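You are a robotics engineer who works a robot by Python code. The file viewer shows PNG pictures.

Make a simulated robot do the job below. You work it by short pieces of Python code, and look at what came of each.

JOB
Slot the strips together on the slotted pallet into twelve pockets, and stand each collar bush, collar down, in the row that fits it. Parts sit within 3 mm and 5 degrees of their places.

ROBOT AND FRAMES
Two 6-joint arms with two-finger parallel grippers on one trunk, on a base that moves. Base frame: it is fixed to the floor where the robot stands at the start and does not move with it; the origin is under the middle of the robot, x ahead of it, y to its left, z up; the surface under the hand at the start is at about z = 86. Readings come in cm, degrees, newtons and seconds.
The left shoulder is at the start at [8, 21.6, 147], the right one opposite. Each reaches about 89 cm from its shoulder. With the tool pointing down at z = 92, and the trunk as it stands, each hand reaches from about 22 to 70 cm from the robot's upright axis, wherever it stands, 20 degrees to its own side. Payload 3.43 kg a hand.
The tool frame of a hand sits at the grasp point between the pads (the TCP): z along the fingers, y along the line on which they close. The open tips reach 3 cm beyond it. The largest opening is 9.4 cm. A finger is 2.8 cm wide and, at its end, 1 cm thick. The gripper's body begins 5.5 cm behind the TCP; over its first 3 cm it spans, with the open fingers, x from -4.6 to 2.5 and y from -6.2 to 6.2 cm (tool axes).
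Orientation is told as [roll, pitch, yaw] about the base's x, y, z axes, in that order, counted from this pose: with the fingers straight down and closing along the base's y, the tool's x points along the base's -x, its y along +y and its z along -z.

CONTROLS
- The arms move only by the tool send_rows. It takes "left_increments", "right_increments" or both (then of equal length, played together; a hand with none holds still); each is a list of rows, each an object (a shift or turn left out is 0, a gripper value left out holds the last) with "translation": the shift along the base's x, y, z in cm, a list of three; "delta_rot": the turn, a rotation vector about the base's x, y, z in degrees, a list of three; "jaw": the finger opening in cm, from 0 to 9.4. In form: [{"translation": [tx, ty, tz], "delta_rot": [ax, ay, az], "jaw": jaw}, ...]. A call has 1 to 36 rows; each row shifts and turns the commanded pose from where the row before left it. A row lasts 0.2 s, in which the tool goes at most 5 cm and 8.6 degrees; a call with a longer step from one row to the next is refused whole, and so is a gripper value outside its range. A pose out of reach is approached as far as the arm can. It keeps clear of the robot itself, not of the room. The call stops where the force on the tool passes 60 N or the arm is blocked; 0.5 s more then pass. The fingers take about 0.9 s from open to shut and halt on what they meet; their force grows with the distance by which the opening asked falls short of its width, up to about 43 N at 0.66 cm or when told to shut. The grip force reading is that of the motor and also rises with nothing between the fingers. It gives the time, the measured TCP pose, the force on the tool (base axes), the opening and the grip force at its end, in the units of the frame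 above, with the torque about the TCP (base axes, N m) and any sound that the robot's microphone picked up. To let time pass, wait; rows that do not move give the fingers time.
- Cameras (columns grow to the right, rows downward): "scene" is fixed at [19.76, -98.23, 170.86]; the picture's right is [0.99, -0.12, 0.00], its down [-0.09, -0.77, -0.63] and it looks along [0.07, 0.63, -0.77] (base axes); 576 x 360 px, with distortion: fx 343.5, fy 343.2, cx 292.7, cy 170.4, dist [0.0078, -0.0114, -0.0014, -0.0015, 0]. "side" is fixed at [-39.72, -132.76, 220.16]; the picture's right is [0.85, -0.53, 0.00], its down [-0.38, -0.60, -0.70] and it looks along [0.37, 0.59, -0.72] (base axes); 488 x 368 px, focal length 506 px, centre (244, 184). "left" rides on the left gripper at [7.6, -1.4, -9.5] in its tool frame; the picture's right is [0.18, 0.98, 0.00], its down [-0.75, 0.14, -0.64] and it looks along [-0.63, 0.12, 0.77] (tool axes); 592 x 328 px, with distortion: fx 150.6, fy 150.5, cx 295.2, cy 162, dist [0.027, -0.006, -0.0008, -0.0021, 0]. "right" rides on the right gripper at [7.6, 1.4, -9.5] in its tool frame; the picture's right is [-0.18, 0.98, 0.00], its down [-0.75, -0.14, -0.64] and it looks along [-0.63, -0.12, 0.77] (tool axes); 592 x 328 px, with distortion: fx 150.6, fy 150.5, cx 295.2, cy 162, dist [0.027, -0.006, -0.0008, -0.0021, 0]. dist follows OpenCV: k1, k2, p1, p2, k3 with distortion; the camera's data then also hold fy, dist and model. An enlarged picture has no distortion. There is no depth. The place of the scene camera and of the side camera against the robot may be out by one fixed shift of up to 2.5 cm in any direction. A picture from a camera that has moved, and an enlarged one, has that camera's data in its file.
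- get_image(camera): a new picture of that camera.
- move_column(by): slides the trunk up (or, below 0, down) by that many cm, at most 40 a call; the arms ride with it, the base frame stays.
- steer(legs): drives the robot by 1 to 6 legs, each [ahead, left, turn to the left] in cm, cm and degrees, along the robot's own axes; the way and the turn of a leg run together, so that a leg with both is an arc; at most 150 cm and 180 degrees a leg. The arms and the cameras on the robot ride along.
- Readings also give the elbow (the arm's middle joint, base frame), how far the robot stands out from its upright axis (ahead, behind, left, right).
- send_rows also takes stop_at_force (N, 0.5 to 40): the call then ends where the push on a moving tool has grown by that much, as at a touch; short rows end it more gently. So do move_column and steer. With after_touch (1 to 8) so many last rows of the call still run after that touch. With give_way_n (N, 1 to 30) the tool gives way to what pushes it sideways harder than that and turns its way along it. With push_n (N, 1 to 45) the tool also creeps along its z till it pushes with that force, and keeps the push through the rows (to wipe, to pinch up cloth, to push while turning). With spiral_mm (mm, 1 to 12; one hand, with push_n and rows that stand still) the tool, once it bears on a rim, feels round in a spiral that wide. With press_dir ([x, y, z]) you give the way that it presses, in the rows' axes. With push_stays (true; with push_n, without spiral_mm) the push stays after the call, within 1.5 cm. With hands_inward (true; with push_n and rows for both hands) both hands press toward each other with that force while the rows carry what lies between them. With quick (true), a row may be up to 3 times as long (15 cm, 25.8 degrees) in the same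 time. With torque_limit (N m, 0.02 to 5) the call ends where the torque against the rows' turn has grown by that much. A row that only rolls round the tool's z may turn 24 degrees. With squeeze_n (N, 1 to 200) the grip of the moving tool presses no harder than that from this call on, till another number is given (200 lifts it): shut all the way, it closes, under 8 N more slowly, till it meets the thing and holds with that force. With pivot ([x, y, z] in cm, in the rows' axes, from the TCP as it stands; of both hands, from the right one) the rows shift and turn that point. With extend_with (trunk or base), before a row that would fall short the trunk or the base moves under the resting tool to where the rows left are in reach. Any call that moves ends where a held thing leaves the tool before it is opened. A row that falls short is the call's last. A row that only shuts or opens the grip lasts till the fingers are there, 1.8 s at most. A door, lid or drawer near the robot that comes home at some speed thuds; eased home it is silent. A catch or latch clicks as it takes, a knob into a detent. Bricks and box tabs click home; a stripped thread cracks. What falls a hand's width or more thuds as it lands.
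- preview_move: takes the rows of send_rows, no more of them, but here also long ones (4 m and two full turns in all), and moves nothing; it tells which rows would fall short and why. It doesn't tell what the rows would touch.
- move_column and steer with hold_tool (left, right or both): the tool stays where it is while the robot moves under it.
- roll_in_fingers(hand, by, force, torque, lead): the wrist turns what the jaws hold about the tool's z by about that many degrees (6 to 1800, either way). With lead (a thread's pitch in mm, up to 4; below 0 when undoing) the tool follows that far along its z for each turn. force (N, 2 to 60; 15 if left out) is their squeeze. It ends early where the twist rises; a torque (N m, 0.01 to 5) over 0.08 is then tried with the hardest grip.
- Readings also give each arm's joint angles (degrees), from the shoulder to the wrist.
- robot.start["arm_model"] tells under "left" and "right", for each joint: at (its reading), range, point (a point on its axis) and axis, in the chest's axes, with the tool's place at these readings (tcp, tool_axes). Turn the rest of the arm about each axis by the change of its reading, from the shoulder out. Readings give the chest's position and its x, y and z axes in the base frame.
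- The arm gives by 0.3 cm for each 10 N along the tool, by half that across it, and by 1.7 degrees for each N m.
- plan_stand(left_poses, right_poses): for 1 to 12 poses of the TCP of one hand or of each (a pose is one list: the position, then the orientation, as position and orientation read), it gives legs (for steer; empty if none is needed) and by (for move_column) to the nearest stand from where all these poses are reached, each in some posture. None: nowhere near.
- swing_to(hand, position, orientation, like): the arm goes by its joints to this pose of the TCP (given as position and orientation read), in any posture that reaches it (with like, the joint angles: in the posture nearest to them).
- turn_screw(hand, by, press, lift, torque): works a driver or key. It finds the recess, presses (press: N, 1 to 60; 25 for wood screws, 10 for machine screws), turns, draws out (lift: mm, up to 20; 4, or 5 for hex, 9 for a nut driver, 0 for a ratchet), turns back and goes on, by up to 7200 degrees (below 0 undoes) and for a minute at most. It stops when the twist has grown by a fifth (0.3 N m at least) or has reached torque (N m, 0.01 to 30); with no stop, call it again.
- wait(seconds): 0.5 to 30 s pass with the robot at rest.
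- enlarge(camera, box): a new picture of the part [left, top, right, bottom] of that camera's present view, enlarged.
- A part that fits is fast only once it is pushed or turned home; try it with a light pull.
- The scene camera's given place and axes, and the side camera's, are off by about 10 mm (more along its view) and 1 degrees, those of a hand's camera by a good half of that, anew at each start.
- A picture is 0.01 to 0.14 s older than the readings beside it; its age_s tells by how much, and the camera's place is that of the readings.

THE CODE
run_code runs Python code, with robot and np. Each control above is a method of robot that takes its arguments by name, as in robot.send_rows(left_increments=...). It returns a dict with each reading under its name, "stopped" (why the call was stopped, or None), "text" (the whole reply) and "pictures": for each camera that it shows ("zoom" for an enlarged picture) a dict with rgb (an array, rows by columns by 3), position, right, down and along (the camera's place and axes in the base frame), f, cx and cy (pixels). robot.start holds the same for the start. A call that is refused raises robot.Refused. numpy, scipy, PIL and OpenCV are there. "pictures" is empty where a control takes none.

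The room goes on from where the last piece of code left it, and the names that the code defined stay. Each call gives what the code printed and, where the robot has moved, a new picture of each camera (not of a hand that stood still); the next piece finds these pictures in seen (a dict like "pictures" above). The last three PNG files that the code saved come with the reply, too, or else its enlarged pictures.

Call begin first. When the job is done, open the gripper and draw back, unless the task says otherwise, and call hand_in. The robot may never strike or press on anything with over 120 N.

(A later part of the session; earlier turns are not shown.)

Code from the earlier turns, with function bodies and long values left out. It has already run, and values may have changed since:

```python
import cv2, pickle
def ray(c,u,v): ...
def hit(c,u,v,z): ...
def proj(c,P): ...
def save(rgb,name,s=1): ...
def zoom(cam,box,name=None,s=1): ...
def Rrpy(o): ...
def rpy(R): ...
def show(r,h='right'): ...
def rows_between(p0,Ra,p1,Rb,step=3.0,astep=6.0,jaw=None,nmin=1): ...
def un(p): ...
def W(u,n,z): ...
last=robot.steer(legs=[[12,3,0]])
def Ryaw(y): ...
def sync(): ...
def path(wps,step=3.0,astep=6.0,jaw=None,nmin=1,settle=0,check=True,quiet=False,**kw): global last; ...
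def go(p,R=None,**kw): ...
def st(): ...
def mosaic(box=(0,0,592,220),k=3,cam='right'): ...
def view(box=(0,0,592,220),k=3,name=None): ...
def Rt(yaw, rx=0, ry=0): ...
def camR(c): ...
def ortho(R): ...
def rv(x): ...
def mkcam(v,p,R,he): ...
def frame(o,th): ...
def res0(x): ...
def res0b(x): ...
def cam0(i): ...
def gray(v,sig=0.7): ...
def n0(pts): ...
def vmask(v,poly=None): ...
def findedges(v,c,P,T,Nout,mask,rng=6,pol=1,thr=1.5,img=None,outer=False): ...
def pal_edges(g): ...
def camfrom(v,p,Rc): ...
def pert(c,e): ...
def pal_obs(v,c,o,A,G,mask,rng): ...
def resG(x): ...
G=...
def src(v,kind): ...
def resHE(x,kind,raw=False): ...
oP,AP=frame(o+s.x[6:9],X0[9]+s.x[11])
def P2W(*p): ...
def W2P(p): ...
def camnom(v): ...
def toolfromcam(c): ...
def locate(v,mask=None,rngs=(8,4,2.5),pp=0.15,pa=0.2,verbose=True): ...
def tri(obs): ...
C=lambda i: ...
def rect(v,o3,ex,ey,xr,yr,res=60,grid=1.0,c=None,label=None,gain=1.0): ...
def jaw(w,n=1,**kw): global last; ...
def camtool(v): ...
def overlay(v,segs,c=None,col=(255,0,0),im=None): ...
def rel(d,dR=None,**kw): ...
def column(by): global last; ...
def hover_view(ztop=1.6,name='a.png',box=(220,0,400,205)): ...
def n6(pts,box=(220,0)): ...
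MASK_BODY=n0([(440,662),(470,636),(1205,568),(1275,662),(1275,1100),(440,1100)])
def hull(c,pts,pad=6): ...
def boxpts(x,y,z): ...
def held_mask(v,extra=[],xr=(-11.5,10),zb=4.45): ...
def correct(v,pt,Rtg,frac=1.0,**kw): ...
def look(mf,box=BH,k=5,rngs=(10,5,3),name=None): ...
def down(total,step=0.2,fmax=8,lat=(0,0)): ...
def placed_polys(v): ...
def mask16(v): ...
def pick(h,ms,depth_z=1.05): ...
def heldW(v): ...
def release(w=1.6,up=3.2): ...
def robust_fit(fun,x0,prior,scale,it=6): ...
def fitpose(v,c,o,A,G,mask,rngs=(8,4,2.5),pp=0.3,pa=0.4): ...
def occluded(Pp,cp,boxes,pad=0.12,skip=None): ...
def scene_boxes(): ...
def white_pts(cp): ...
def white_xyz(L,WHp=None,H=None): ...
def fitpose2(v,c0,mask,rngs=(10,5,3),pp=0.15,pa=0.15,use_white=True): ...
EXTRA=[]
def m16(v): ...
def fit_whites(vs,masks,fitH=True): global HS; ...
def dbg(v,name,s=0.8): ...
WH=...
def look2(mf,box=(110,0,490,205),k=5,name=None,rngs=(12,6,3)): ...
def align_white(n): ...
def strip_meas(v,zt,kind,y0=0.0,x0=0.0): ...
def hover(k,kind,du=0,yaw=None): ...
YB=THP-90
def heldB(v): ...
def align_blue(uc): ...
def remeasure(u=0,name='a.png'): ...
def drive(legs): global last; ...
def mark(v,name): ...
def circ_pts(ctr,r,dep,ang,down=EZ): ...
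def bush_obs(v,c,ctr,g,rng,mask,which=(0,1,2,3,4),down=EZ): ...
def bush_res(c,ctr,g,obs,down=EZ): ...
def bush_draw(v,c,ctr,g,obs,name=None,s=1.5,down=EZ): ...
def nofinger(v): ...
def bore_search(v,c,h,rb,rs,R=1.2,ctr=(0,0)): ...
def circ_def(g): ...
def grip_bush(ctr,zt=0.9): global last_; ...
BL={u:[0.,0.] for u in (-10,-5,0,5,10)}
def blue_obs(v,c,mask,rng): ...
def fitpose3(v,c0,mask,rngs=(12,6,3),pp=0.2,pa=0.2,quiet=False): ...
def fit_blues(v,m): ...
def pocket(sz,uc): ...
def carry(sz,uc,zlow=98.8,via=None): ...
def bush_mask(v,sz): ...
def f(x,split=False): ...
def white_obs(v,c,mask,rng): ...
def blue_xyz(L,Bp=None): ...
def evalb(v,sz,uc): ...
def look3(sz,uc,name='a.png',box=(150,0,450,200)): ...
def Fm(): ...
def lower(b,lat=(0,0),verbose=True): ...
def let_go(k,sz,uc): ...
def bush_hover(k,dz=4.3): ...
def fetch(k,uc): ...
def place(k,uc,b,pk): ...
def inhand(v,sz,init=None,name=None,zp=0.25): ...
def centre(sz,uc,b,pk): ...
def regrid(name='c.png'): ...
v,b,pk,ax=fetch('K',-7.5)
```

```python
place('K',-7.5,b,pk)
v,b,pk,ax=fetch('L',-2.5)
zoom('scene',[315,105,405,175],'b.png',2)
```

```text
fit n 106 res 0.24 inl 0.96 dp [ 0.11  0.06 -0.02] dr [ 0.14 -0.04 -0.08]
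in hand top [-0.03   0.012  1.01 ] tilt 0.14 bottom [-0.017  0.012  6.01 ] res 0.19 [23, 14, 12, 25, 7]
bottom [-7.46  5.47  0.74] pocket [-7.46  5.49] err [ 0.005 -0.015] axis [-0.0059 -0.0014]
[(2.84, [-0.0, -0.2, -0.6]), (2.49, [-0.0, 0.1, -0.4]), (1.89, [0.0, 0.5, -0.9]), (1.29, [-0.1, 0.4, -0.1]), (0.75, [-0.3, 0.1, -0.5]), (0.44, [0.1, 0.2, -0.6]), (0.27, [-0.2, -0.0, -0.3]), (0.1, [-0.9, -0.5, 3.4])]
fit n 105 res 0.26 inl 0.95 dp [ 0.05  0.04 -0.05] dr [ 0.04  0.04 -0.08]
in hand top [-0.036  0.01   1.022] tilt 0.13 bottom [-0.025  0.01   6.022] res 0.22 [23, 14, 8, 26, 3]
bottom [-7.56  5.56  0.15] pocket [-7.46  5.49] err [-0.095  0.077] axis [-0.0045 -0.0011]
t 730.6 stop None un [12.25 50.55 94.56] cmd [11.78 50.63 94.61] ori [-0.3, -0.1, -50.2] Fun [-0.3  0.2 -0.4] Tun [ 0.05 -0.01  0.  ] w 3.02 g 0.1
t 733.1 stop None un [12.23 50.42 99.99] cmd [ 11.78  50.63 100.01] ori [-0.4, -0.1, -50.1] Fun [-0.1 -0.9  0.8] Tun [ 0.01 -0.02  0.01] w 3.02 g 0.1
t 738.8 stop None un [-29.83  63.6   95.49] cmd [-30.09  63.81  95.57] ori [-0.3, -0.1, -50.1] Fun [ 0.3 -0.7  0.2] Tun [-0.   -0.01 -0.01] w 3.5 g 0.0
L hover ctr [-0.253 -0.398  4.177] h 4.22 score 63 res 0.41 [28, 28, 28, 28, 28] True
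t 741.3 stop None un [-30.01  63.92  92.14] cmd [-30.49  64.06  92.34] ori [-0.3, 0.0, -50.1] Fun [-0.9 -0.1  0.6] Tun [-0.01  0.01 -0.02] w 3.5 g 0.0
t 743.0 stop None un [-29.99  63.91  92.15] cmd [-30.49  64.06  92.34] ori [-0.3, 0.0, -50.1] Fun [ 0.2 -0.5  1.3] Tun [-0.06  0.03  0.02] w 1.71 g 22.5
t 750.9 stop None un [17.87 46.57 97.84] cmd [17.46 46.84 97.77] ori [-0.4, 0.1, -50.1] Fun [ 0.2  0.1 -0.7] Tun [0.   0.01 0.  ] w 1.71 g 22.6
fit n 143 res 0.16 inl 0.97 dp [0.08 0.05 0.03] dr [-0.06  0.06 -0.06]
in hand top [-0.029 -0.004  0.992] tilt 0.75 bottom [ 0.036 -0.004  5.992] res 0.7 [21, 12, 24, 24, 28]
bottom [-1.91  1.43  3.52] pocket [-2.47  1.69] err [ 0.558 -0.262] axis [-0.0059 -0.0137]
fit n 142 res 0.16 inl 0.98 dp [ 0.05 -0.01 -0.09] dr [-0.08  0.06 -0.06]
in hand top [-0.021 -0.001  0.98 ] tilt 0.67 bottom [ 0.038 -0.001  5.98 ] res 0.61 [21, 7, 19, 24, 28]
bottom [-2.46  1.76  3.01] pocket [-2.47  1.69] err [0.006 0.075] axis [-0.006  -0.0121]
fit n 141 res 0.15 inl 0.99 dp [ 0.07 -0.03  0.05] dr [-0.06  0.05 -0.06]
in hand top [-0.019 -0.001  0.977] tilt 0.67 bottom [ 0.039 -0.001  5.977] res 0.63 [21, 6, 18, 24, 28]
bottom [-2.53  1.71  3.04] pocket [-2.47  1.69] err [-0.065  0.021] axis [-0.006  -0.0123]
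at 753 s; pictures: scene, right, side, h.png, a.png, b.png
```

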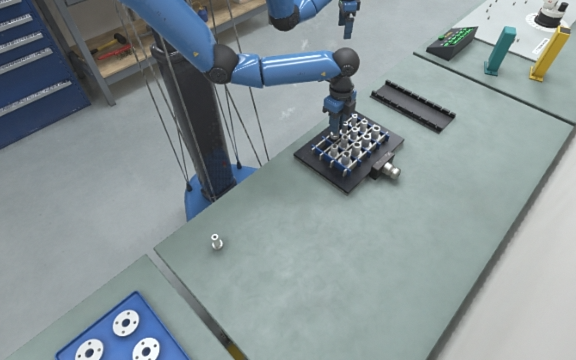

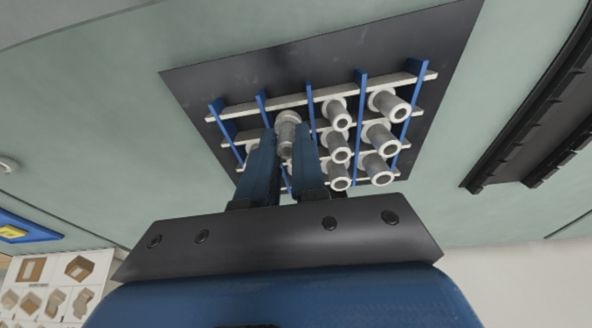

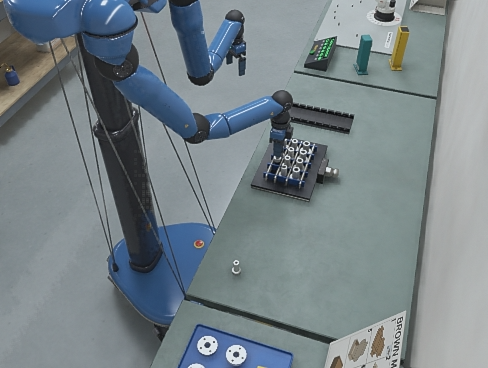

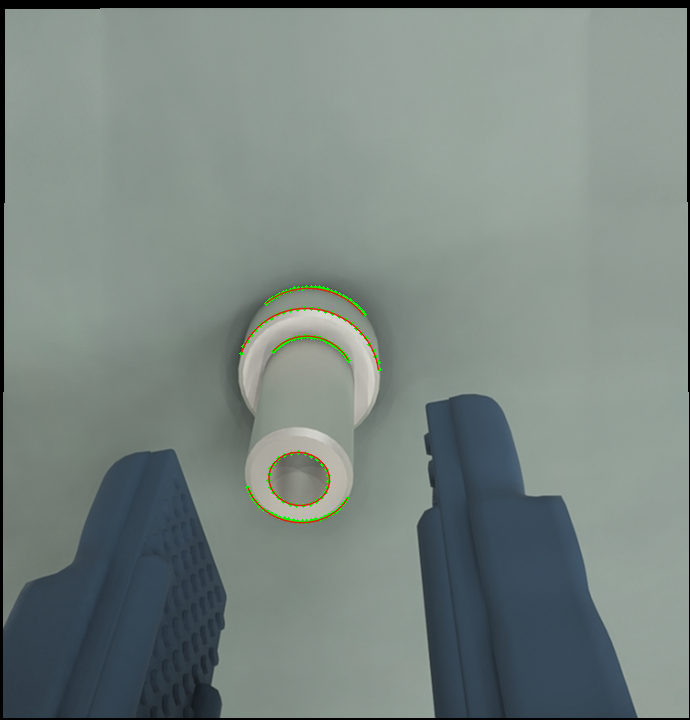

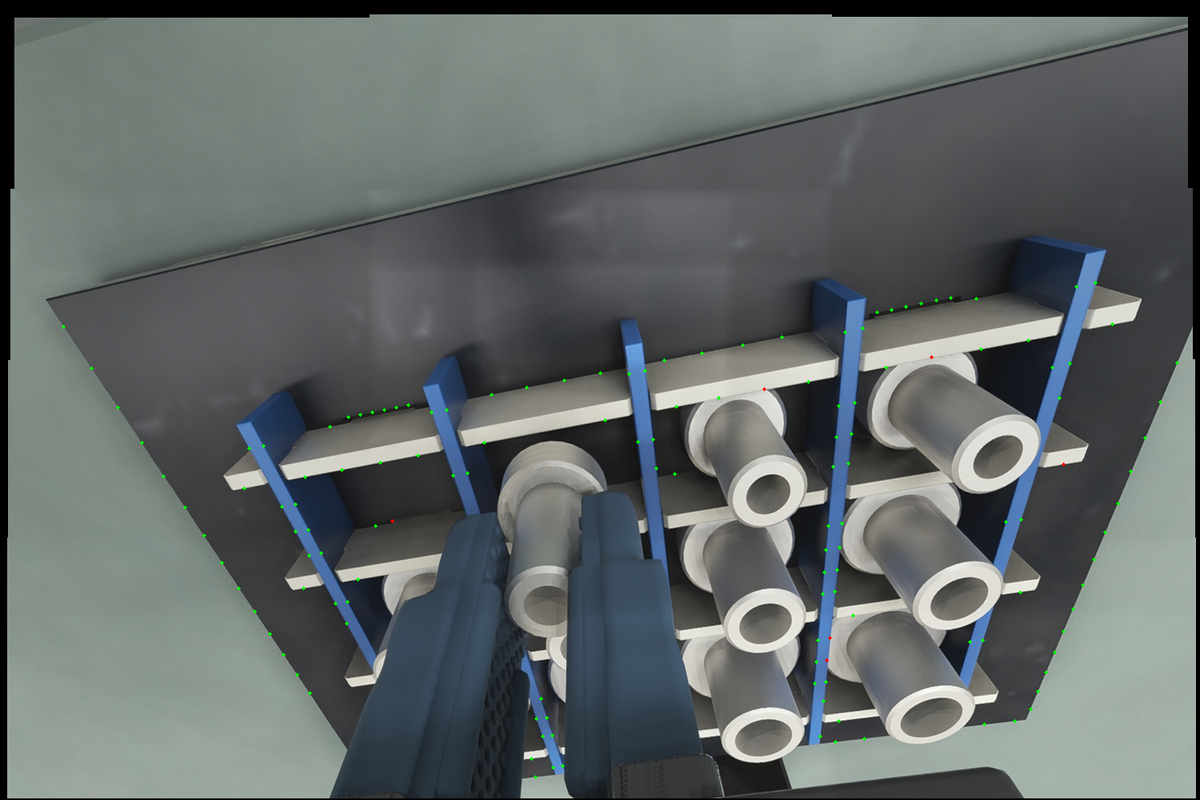

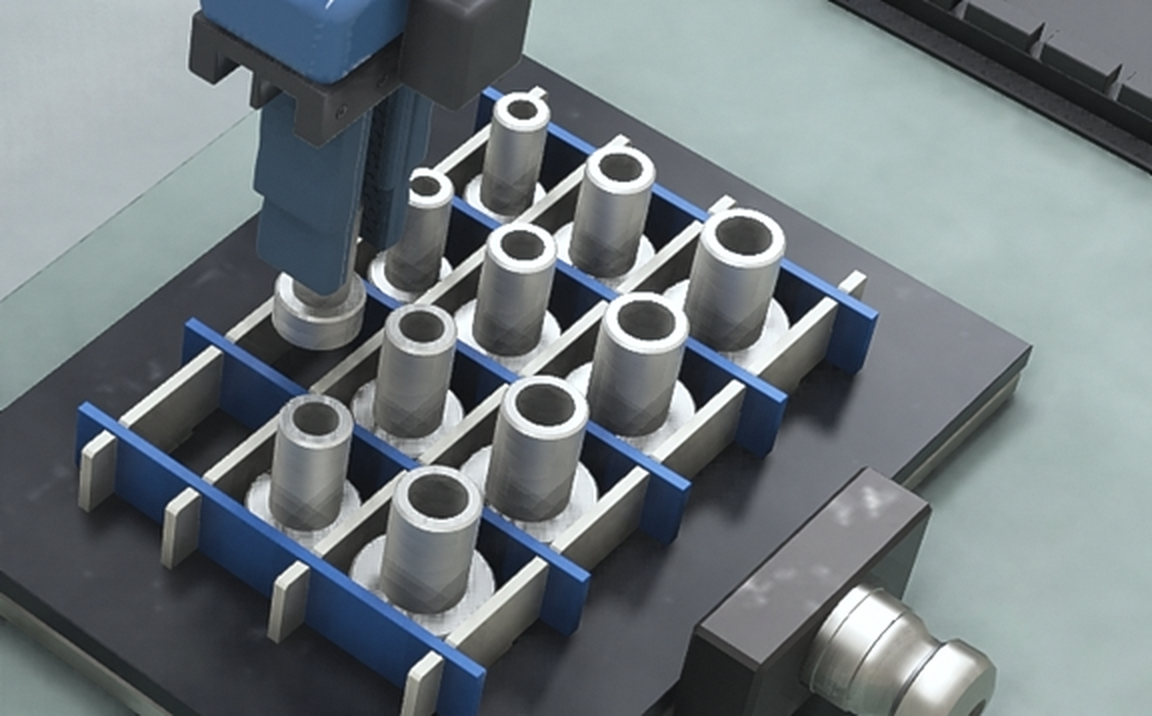

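```python
place('L',-2.5,b,pk)
v,b,pk,ax=fetch('H',-7.5)
zoom('scene',[305,105,405,175],'b.png',2)
```

```text
fit n 123 res 0.11 inl 0.98 dp [-0.03  0.01 -0.07] dr [-0.08  0.05 -0.05]
in hand top [0.028 0.009 0.916] tilt 0.1 bottom [0.038 0.009 5.916] res 0.21 [21, 10, 16, 24, 8]
bottom [-2.45  1.76  0.8 ] pocket [-2.47  1.69] err [0.02  0.068] axis [-0.0062 -0.0022]
[(2.74, [0.3, 0.2, 0.0]), (2.39, [0.0, -0.2, 0.2]), (1.79, [0.2, -0.5, -0.2]), (1.19, [0.3, 0.0, -0.2]), (0.75, [0.1, 0.1, -0.3]), (0.5, [0.3, 0.2, 0.1]), (0.33, [0.2, -0.0, -0.2]), (0.16, [-0.2, 0.3, 2.4]), (-0.01, [-0.2, -0.9, 6.2])]
fit n 111 res 0.18 inl 0.97 dp [0.08 0.02 0.11] dr [ 0.22 -0.07  0.02]
in hand top [0.013 0.006 0.939] tilt 0.06 bottom [0.018 0.006 5.939] res 0.15 [21, 10, 8, 24, 1]
bottom [-2.48  1.65  0.12] pocket [-2.47  1.69] err [-0.015 -0.041] axis [-0.0029 -0.0032]
t 768.2 stop None un [17.31 46.87 94.32] cmd [16.92 46.93 94.48] ori [-0.1, 0.0, -50.1] Fun [0.7 0.4 0. ] Tun [-0.02  0.01  0.01] w 2.61 g 0.0
t 770.7 stop None un [17.39 46.81 99.57] cmd [16.92 46.93 99.88] ori [-0.1, 0.0, -50.1] Fun [ 0.3  0.8 -0.4] Tun [-0.01 -0.03 -0.02] w 2.61 g 0.0
t 776.5 stop None un [-31.19  46.53  95.69] cmd [-31.4   46.63  95.57] ori [-0.2, 0.0, -50.1] Fun [-0.1 -0.5  0.5] Tun [ 0.01 -0.01  0.  ] w 3.53 g 0.0
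H hover ctr [-0.084 -0.276  4.412] h 4.42 score 66 res 0.28 [28, 28, 28, 28, 28] True
t 779.2 stop None un [-31.34  46.71  92.04] cmd [-31.68  46.7   92.11] ori [-0.2, 0.0, -50.1] Fun [ 0.3 -0.2  0. ] Tun [-0.02  0.01 -0.04] w 3.53 g 0.1
t 780.8 stop None un [-31.34  46.72  92.07] cmd [-31.68  46.7   92.11] ori [-0.2, 0.0, -50.1] Fun [-0.1  0.4  1. ] Tun [-0.02 -0.01  0.03] w 1.71 g 23.0
t 788.1 stop None un [12.91 46.82 97.81] cmd [12.46 46.73 97.77] ori [-0.2, 0.0, -50.1] Fun [-0.2 -0.3 -1.5] Tun [ 0.01 -0.03  0.02] w 1.71 g 22.6
fit n 112 res 0.2 inl 0.97 dp [ 0.    0.05 -0.04] dr [ 0.24 -0.04  0.04]
in hand top [0.021 0.008 0.853] tilt 0.36 bottom [0.052 0.008 5.853] res 0.58 [21, 9, 24, 24, 28]
bottom [-6.92  1.7   3.52] pocket [-7.46  1.69] err [0.538 0.012] axis [-0.0042 -0.0104]
fit n 99 res 0.28 inl 0.97 dp [0.02 0.07 0.05] dr [ 0.24 -0.03  0.04]
in hand top [0.013 0.005 0.866] tilt 0.49 bottom [0.056 0.005 5.866] res 0.68 [21, 6, 19, 24, 28]
bottom [-7.41  1.61  3.04] pocket [-7.46  1.69] err [ 0.047 -0.082] axis [-0.0041 -0.0127]
fit n 101 res 0.23 inl 0.98 dp [0.14 0.11 0.03] dr [ 0.23 -0.03  0.03]
in hand top [0.021 0.009 0.852] tilt 0.43 bottom [0.058 0.009 5.852] res 0.71 [21, 6, 16, 24, 28]
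bottom [-7.46  1.71  3.12] pocket [-7.46  1.69] err [0.002 0.017] axis [-0.0041 -0.0115]
at 790 s; pictures: scene, right, side, h.png, a.png, b.png
```

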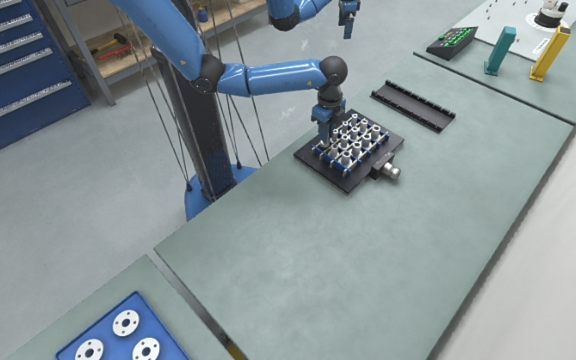

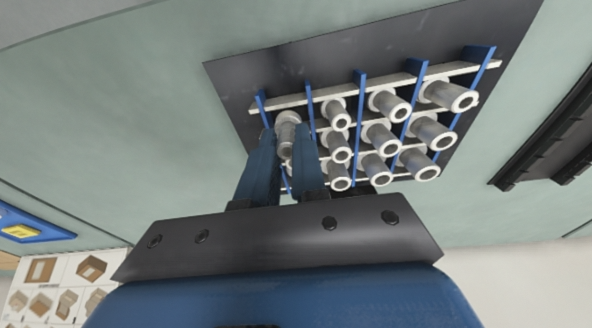

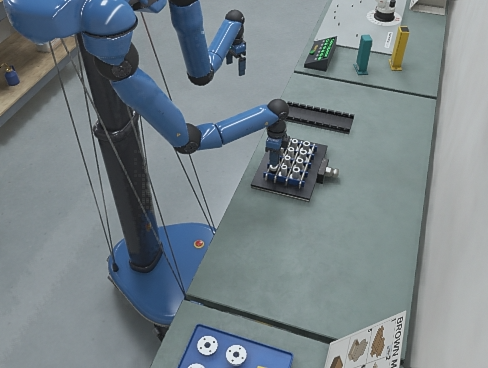

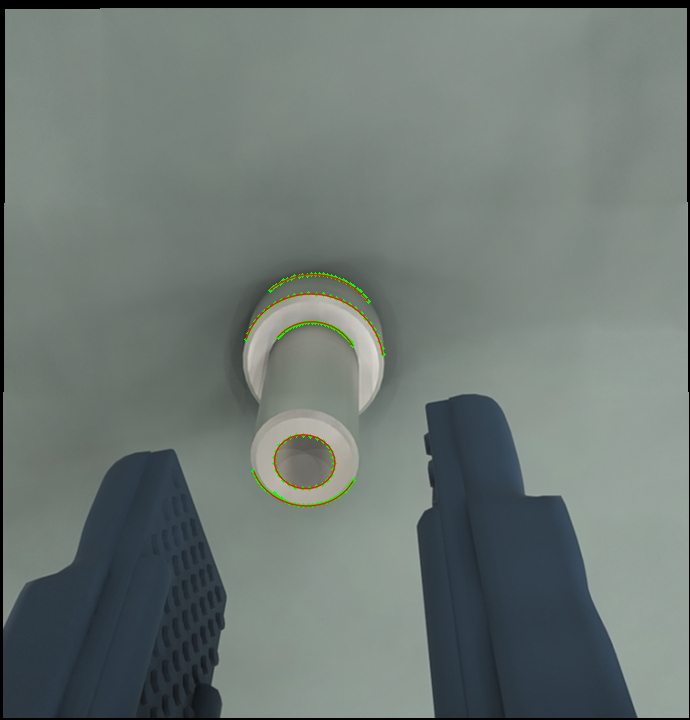

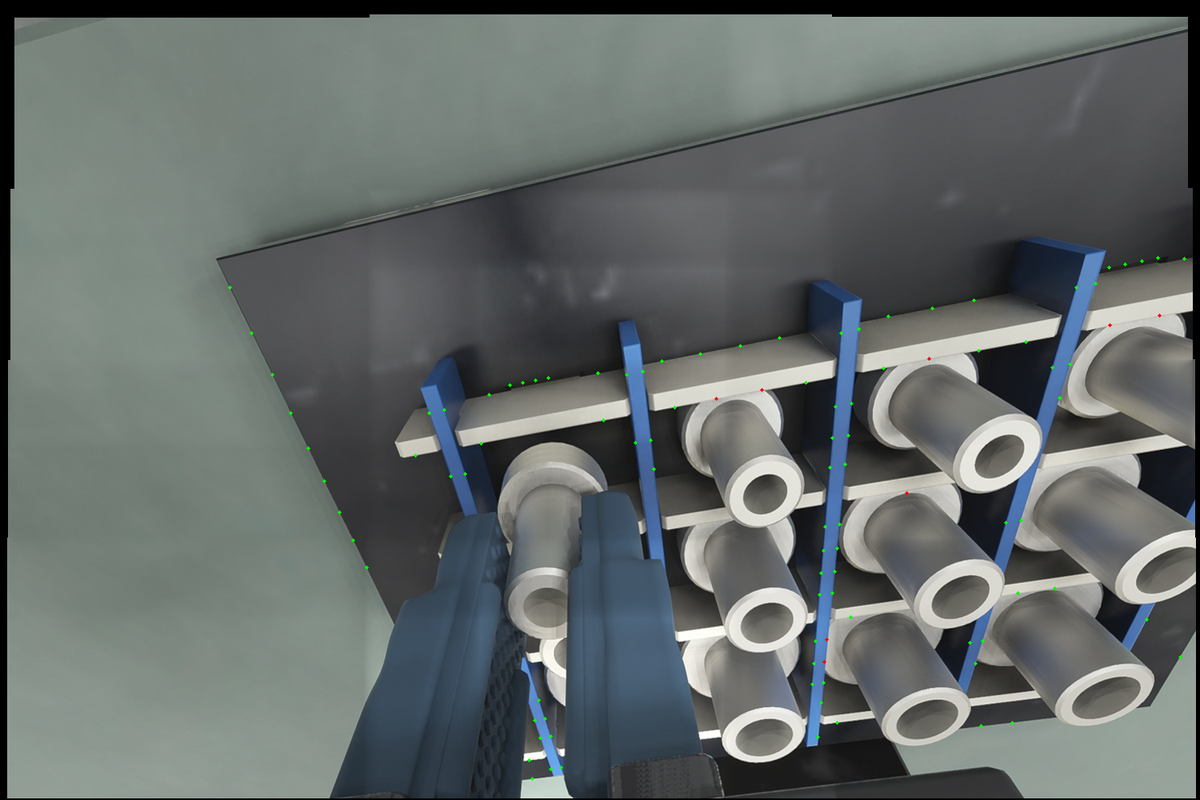

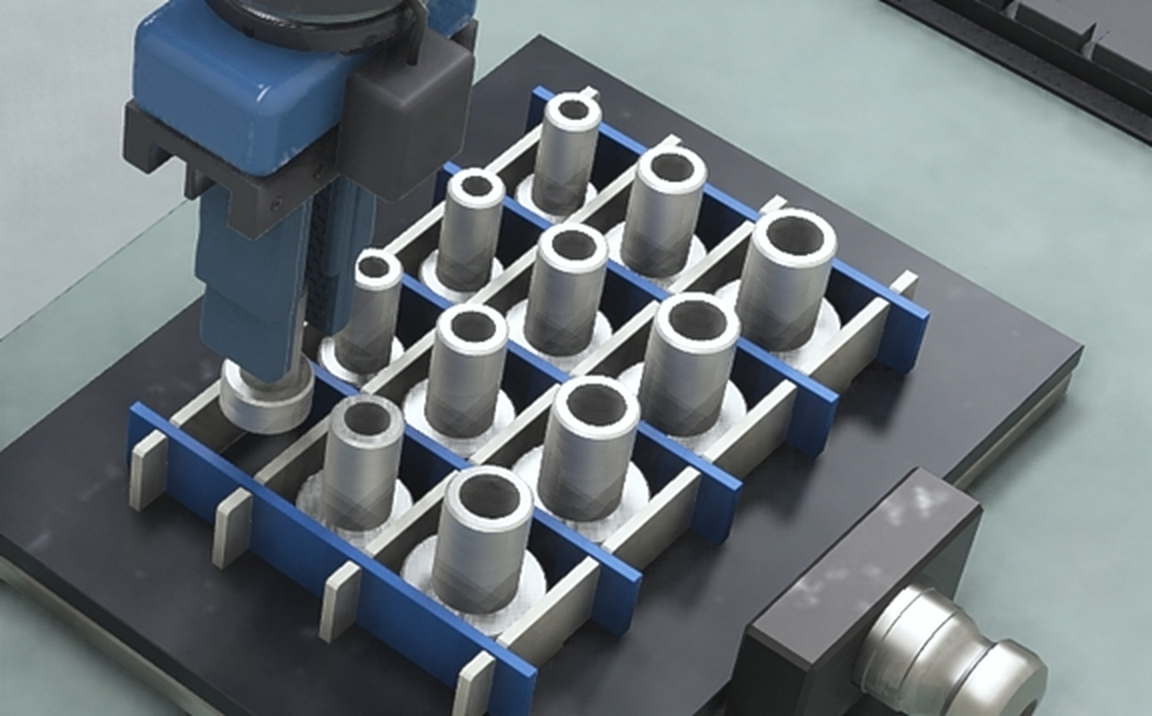

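```python
r=place('H',-7.5,b,pk)
print(r)
```

```text
fit n 72 res 0.21 inl 0.99 dp [0.07 0.11 0.03] dr [ 0.15 -0.06  0.03]
in hand top [0.044 0.012 0.829] tilt -0.08 bottom [0.037 0.012 5.829] res 0.18 [21, 10, 11, 23, 2]
bottom [-7.46  1.66  0.75] pocket [-7.46  1.69] err [ 0.005 -0.032] axis [-0.0045 -0.0013]
[(2.82, [0.2, 1.0, -0.4]), (2.47, [0.1, 0.6, -0.3]), (1.87, [0.1, 0.5, 0.4]), (1.27, [-0.1, 0.7, -0.1]), (0.75, [-0.5, 1.0, -0.0]), (0.45, [0.2, 0.9, 0.1]), (0.28, [-0.0, 0.6, 0.1]), (0.11, [-0.4, 0.8, 0.8]), (-0.06, [-0.6, 0.8, 4.6])]
fit n 66 res 0.21 inl 0.97 dp [0.02 0.02 0.19] dr [ 0.12 -0.01  0.05]
in hand top [0.018 0.003 0.865] tilt 0.01 bottom [0.019 0.003 5.865] res 0.17 [21, 10, 13, 23, 1]
bottom [-7.54  1.7   0.12] pocket [-7.46  1.69] err [-0.077  0.013] axis [-0.0036 -0.0023]
t 805.2 stop None un [12.29 46.77 94.14] cmd [11.86 46.8  94.33] ori [-0.2, 0.0, -50.1] Fun [-0.2  0.6  0.5] Tun [-0.02 -0.02  0.01] w 2.62 g 0.2
t 807.8 stop None un [12.34 46.78 99.7 ] cmd [11.86 46.8  99.73] ori [-0.2, 0.0, -50.1] Fun [ 0.6 -0.2 -0.4] Tun [ 0.01 -0.   -0.06] w 2.62 g 0.1
None
at 808 s; pictures: scene, right, side, 2797_zoom.png, 2798_zoom.png, 2799_zoom.png
```

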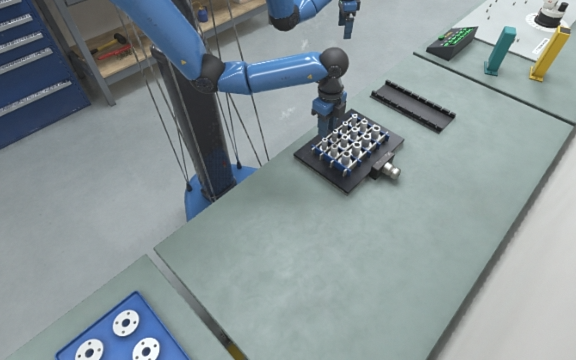

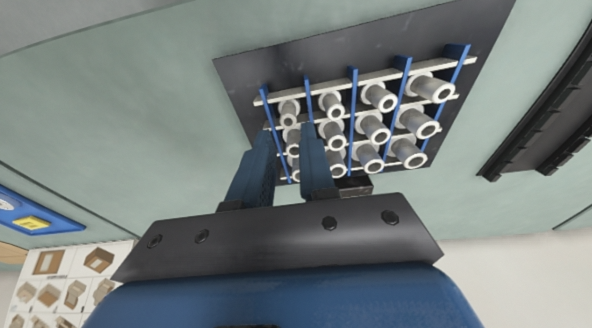

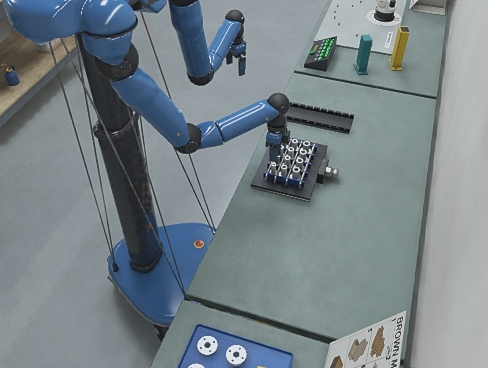

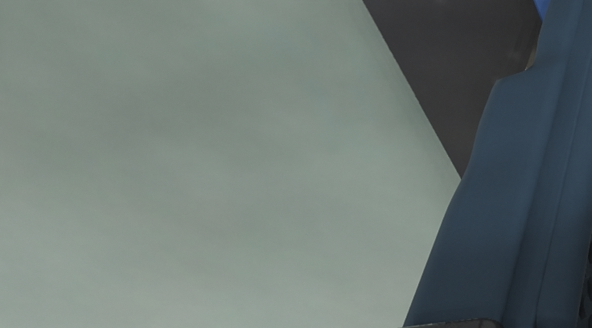

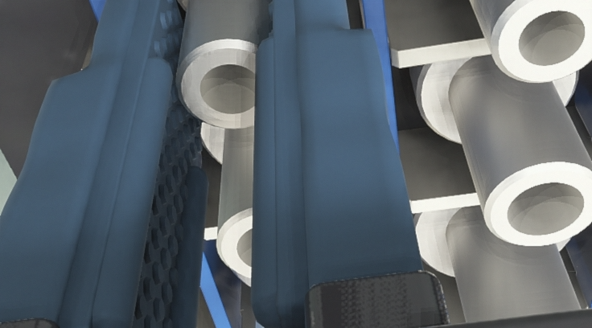

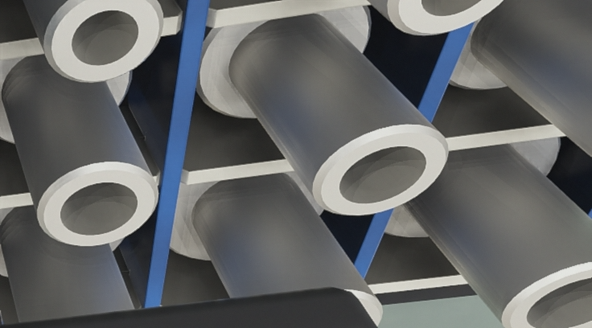

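```python
go(P2W(-3,6,13),Ryaw(YB),settle=3)
jaw(9.4)
v=regrid()
zoom('scene',[305,105,405,175],'b.png',2)
```

```text
t 809.1 stop None un [ 17.08  51.21 101.37] cmd [ 16.73  51.13 101.37] ori [-0.2, 0.0, -50.1] Fun [-0.7  0.6 -0.7] Tun [-0.04  0.02  0.04] w 2.62 g 0.0
t 810.5 stop None un [ 17.08  51.21 101.34] cmd [ 16.73  51.13 101.37] ori [-0.2, 0.0, -50.1] Fun [-0.6  0.   0. ] Tun [-0.01  0.    0.02] w 9.33 g 0.0
fit n 200 res 0.18 inl 1.0 dp [0.1  0.05 0.04] dr [ 0.27 -0.05  0.03]
WH {12.6: [-0.0013, -0.0007], 7.6: [-0.0235, -0.0009], 3.4: [-0.0309, 0.0001], 0.0: [-0.0274, 0.0001]} BL {-10: [0.0375, -0.0013], -5: [0.0365, 0.0004], 0: [0.0345, 0.001], 5: [0.0629, -0.0002], 10: [0.0127, 0.0005]} 0.13
fit n 201 res 0.13 inl 1.0 dp [0.09 0.01 0.03] dr [ 0.19 -0.05  0.01]
at 811 s; pictures: scene, right, side, c.png, b.png
```

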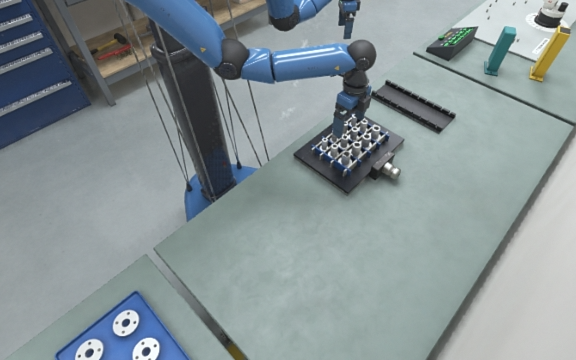

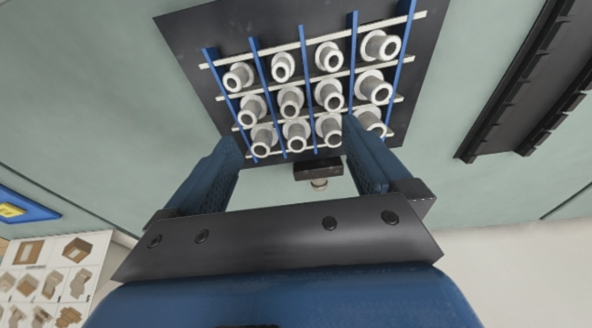

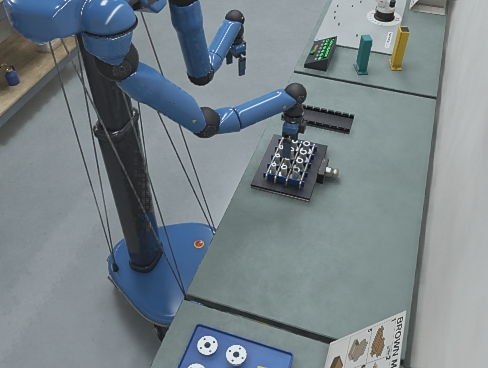

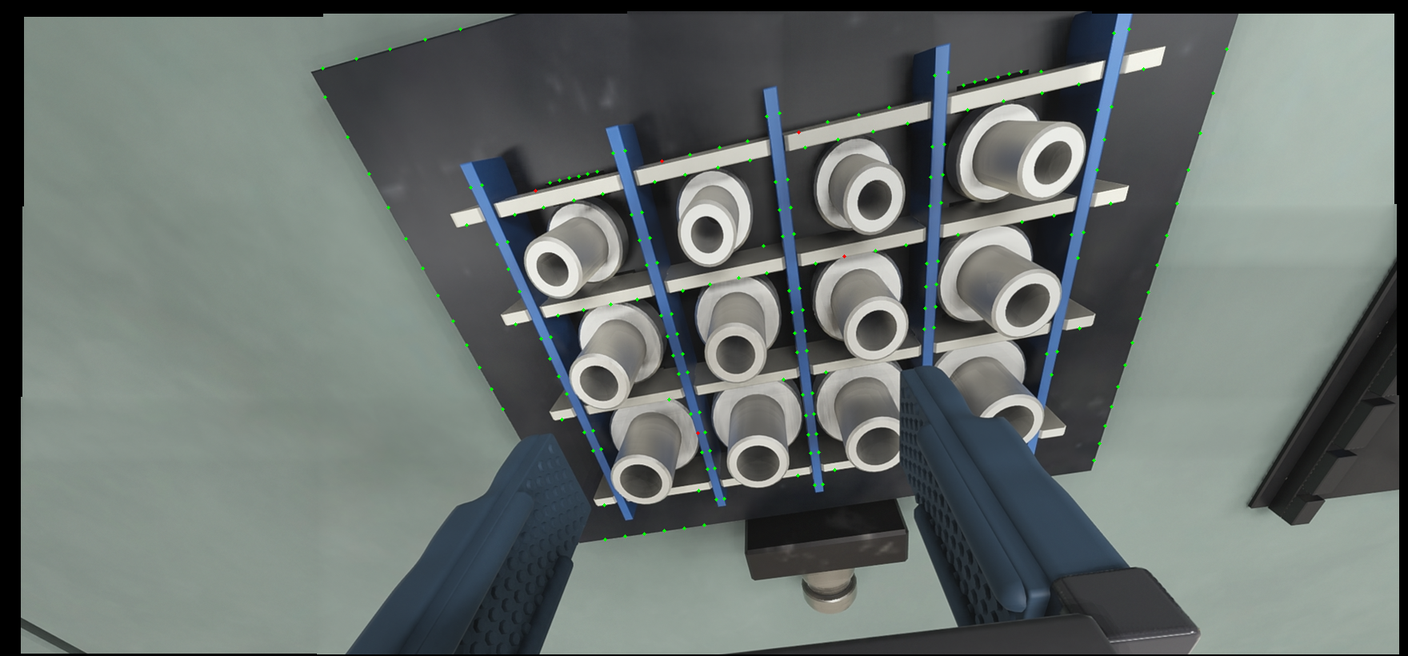

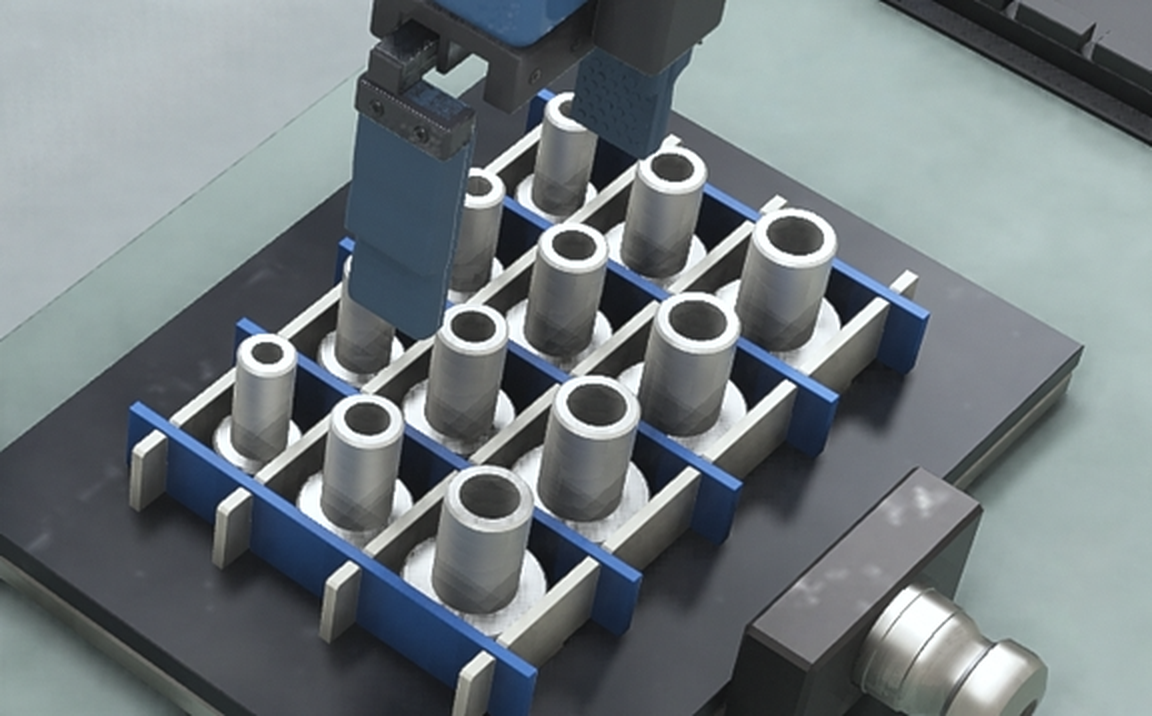

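```python
go(P2W(0,10,17),Ryaw(YB),settle=3)
v=regrid('c.png')
im=rect(v,P2W(0,0,5.13),AP[:,0],AP[:,1],(-12,12),(-2,15),res=50,grid=0)
for n,rr in ((1.7,0.9),(5.5,1.1),(10.1,1.3)):
    for u in (-7.5,-2.5,2.5,7.5):
        px=int(round((u+12)*50)); py=int(round((15-n)*50))
        cv2.drawMarker(im,(px,py),(255,0,0),cv2.MARKER_CROSS,15,1)
        cv2.circle(im,(px,py),15,(0,255,0),1)
save(im,'a.png')
```

```text
t 811.8 stop None un [ 20.06  55.07 105.55] cmd [ 19.65  55.19 105.37] ori [-0.2, 0.1, -50.1] Fun [0.1 0.5 0.4] Tun [-0.03  0.01  0.  ] w 9.33 g 0.1
fit n 200 res 0.17 inl 1.0 dp [ 0.07  0.07 -0.09] dr [ 0.08 -0.07  0.02]
WH {12.6: [-0.0336, -0.0017], 7.6: [-0.0341, -0.002], 3.4: [-0.0421, -0.0005], 0.0: [-0.0432, -0.0006]} BL {-10: [0.0309, -0.0001], -5: [0.0215, 0.0012], 0: [0.0183, 0.0016], 5: [0.0426, 0.0005], 10: [-0.0042, 0.0011]} 0.1
fit n 200 res 0.12 inl 1.0 dp [ 0.02  0.07 -0.09] dr [0.1  0.01 0.06]
at 812 s; pictures: scene, right, side, c.png, a.png
```

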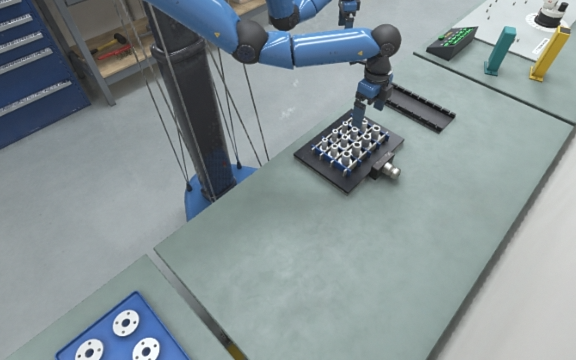

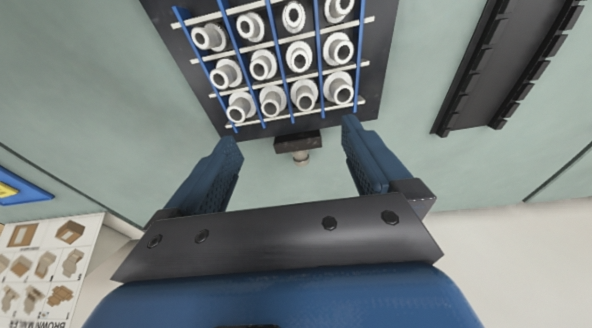

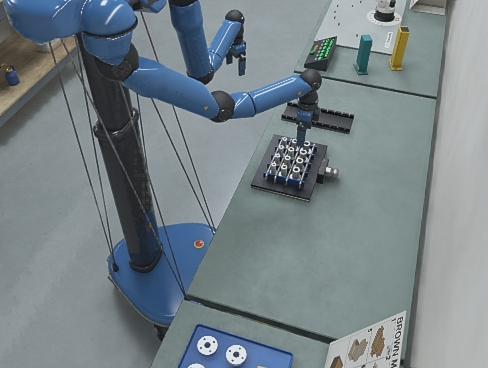

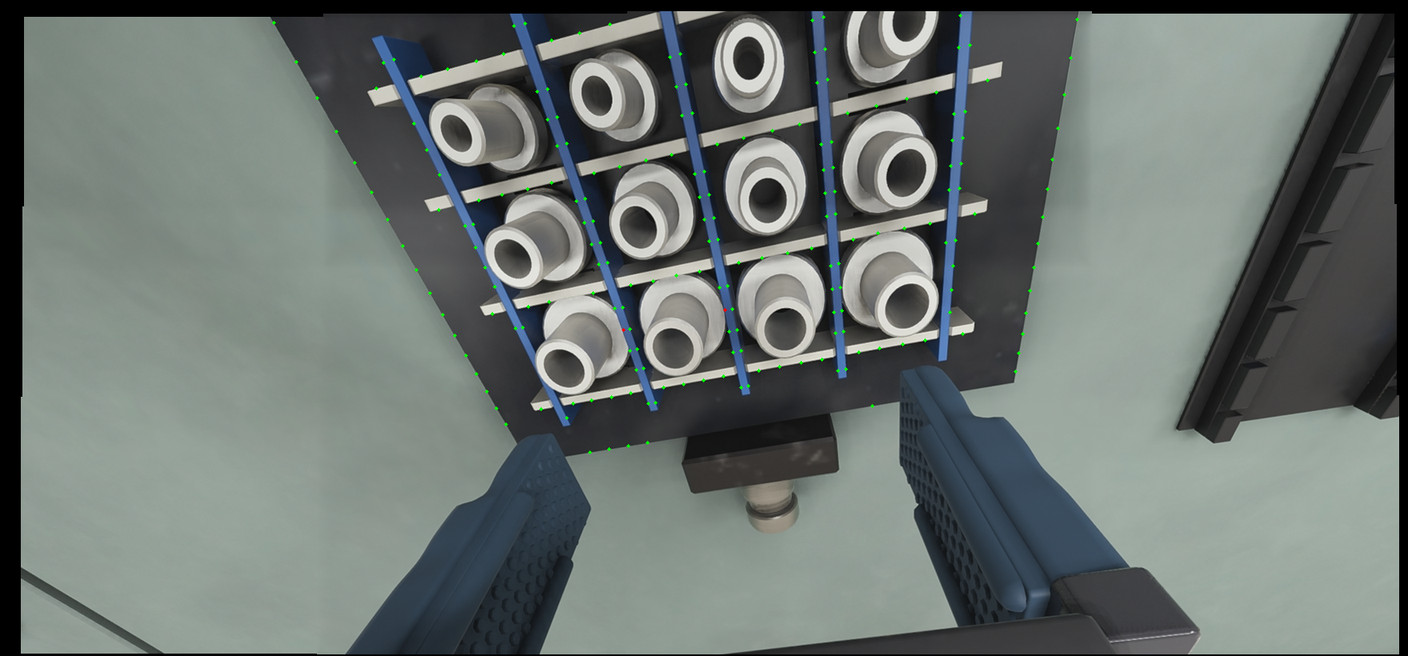

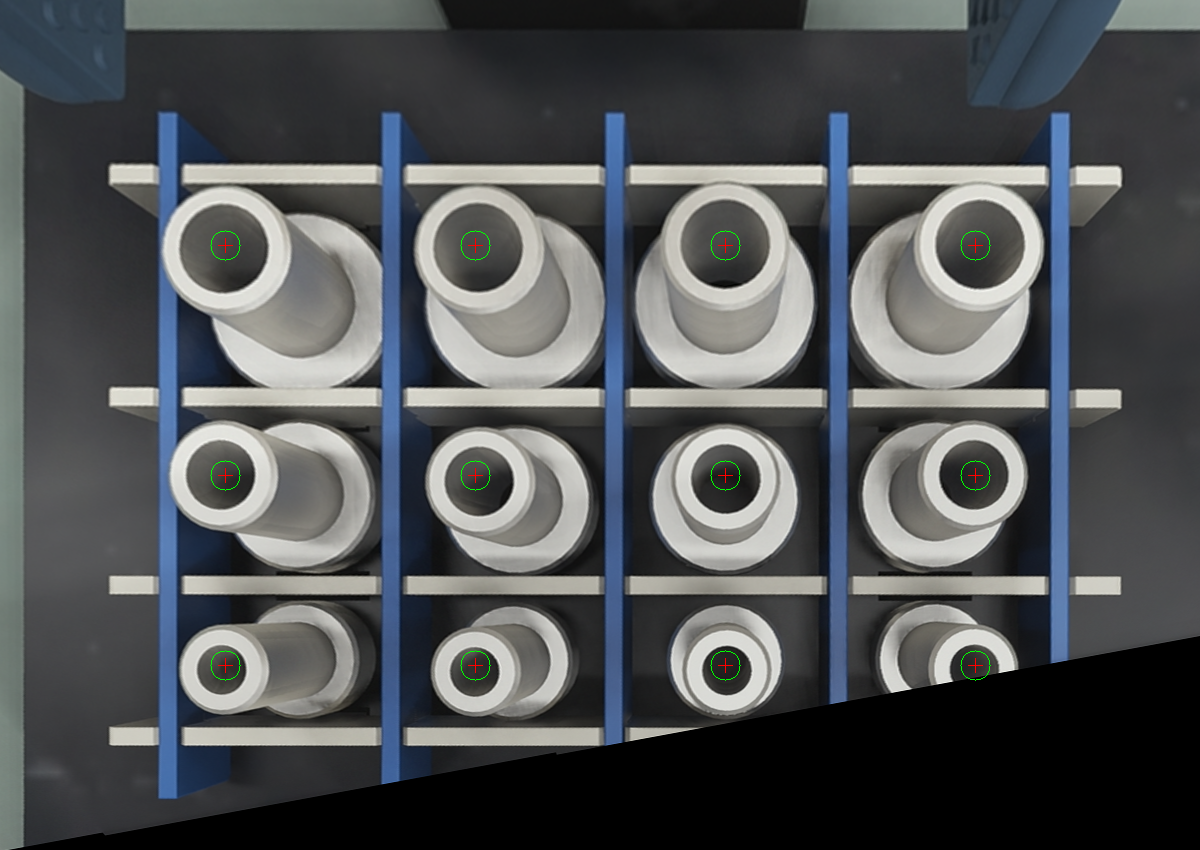

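```python
go(W(-10,46,106),settle=3)
r=robot.wait(seconds=2)
print(r['text'][:900])
zoom('scene',[285,95,415,200],'b.png',2)
```

```text
Traceback (most recent call last):
  File "code84", line 1, in <module>
    go(W(-10,46,106),settle=3)
    ~~^^^^^^^^^^^^^^^^^^^^^^^^
  File "code9", line 30, in go
    def go(p,R=None,**kw): return path([(p,R)],**kw)
                                  ~~~~^^^^^^^^^^^^^^
  File "code9", line 21, in path
    if 'every row is in reach' not in t: raise RuntimeError(t)
                                         ^^^^^^^^^^^^^^^^^^^^^
RuntimeError: right hand would fall short: row 7, 8, 9, 10, 11 (row 7: joint 5 at its end (1 is at the shoulder); short by 1.0 cm and 0.0 degrees; no clear posture reaches the last pose from here; it does with the base -10.0 cm ahead and 0.0 to the left; it does with the tool turned by [-1.0, -15.0, 0.0] degrees about the base axes; with extend_with the robot looks for a place from which the rows are in reach)
at 812 s; pictures: scene, side
```

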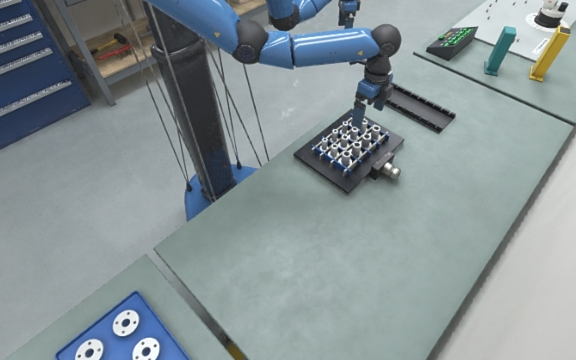

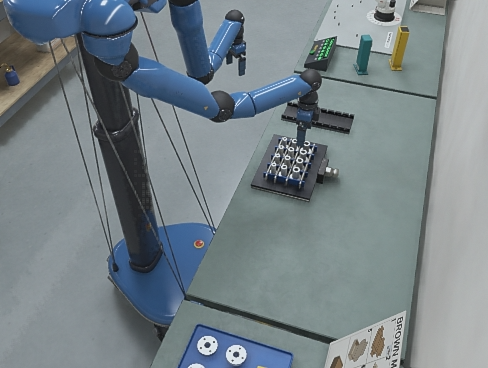

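```python
for tgt in [(-15,56,105.5),(-15,58,104),(-15,60,103),(-12,55,102)]:
    try:
        go(W(*tgt),settle=3); print('ok',tgt); break
    except RuntimeError as e:
        print(tgt,str(e)[:200])
r=robot.wait(seconds=2)
print(r['text'][:900])
zoom('scene',[285,95,415,200],'b.png',2)
```

```text
t 815.0 stop None un [-14.75  55.72 105.38] cmd [-15.   56.  105.5] ori [-0.2, 0.1, -50.1] Fun [-0.2 -0.7 -0.9] Tun [ 0.03 -0.    0.01] w 9.33 g 0.1
ok (-15, 56, 105.5)
time: 817.0
left_position: [57.32, 29.18, 99.51]
left_orientation: [0.0, -0.4, 0.0]
left_ft_force: [1.0, -0.3, -1.1]
left_mean force: [-0.13, 0.03, -0.1]
left_torque: [0.01, -0.03, 0.03]
left_width: 9.41
left_grasp_force: 0.1
left_joint angles: [84.6, 6.1, 0.0, 102.2, 0.1, -107.9, -34.7]
left_elbow: [31.86, 11.26, 113.64]
right_position: [25.4, -51.75, 105.38]
right_orientation: [-0.2, 0.1, -50.1]
right_ft_force: [0.0, -0.3, -0.8]
right_mean force: [0.06, -0.14, -0.15]
right_torque: [-0.04, 0.0, 0.0]
right_width: 9.33
right_grasp_force: 0.1
right_joint angles: [-6.9, 18.4, 0.0, 96.3, -0.2, -114.8, 7.1]
right_elbow: [3.38, -31.25, 116.19]
trunk travel left (down, up): [-82.4, 1.6]
robot x, y, heading: [3.91, -1.11, -49.9]
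stands out: [57.6, 39.7, 65.5, 34.5]
chest position: [3.74, -0.87, 149.29]
chest axes: [[0.6455, -0.7638, -0.0002], [0.7638, 0.6455, -0.0001], [0.0002, 0.0, 1.0]]
at 817 s; pictures: scene, right, side, b.png
```

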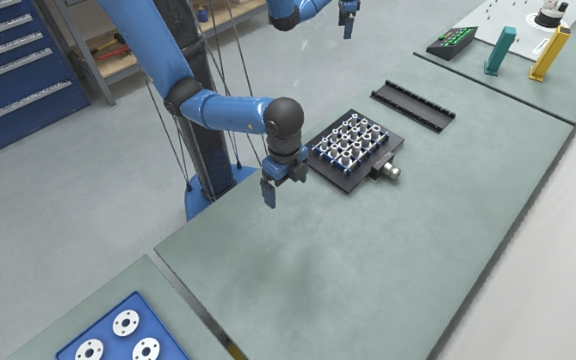

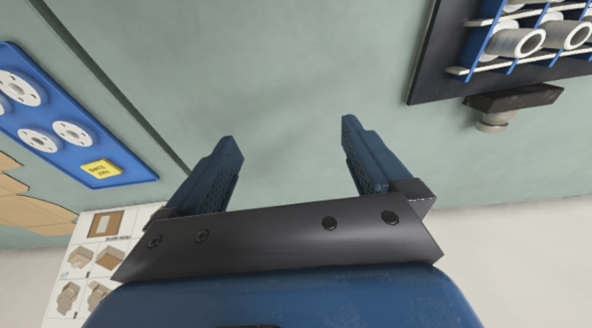

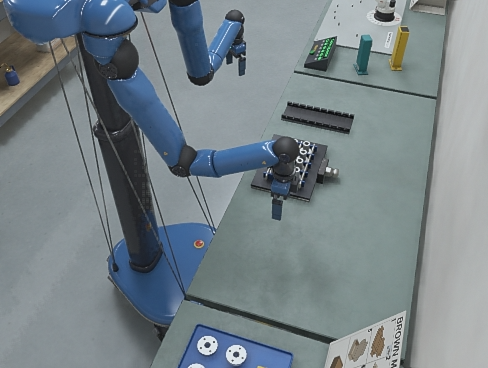

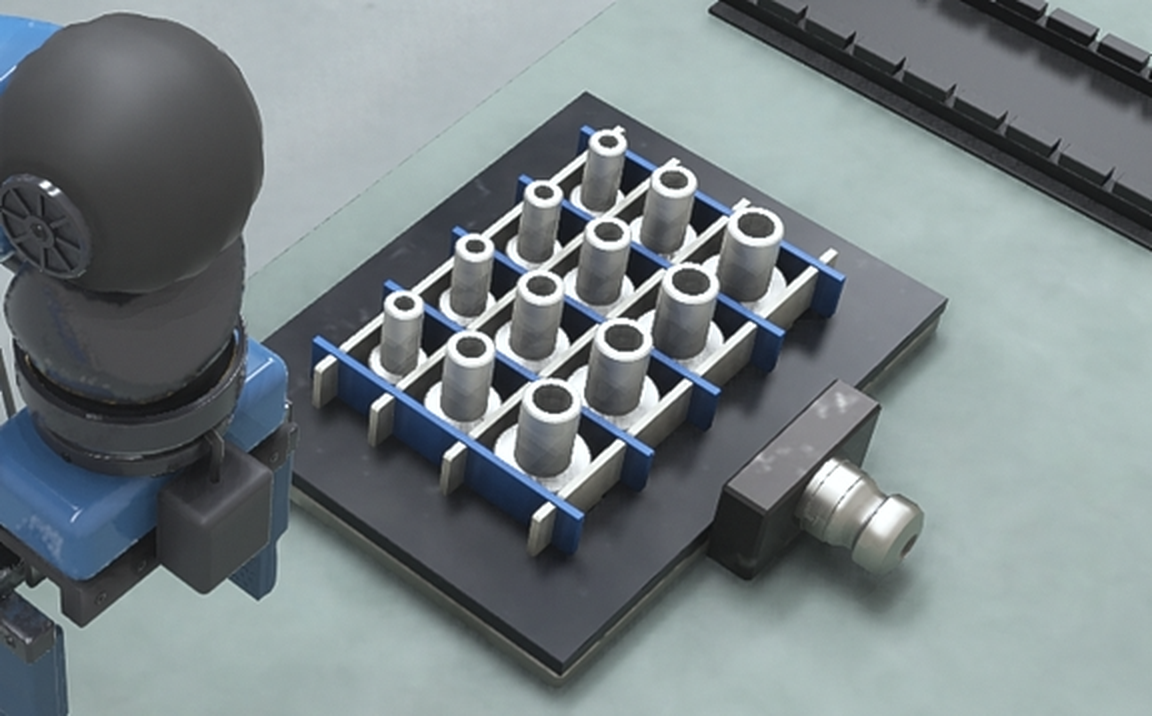

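Request:
hand_in()

```text
Handed in.
```

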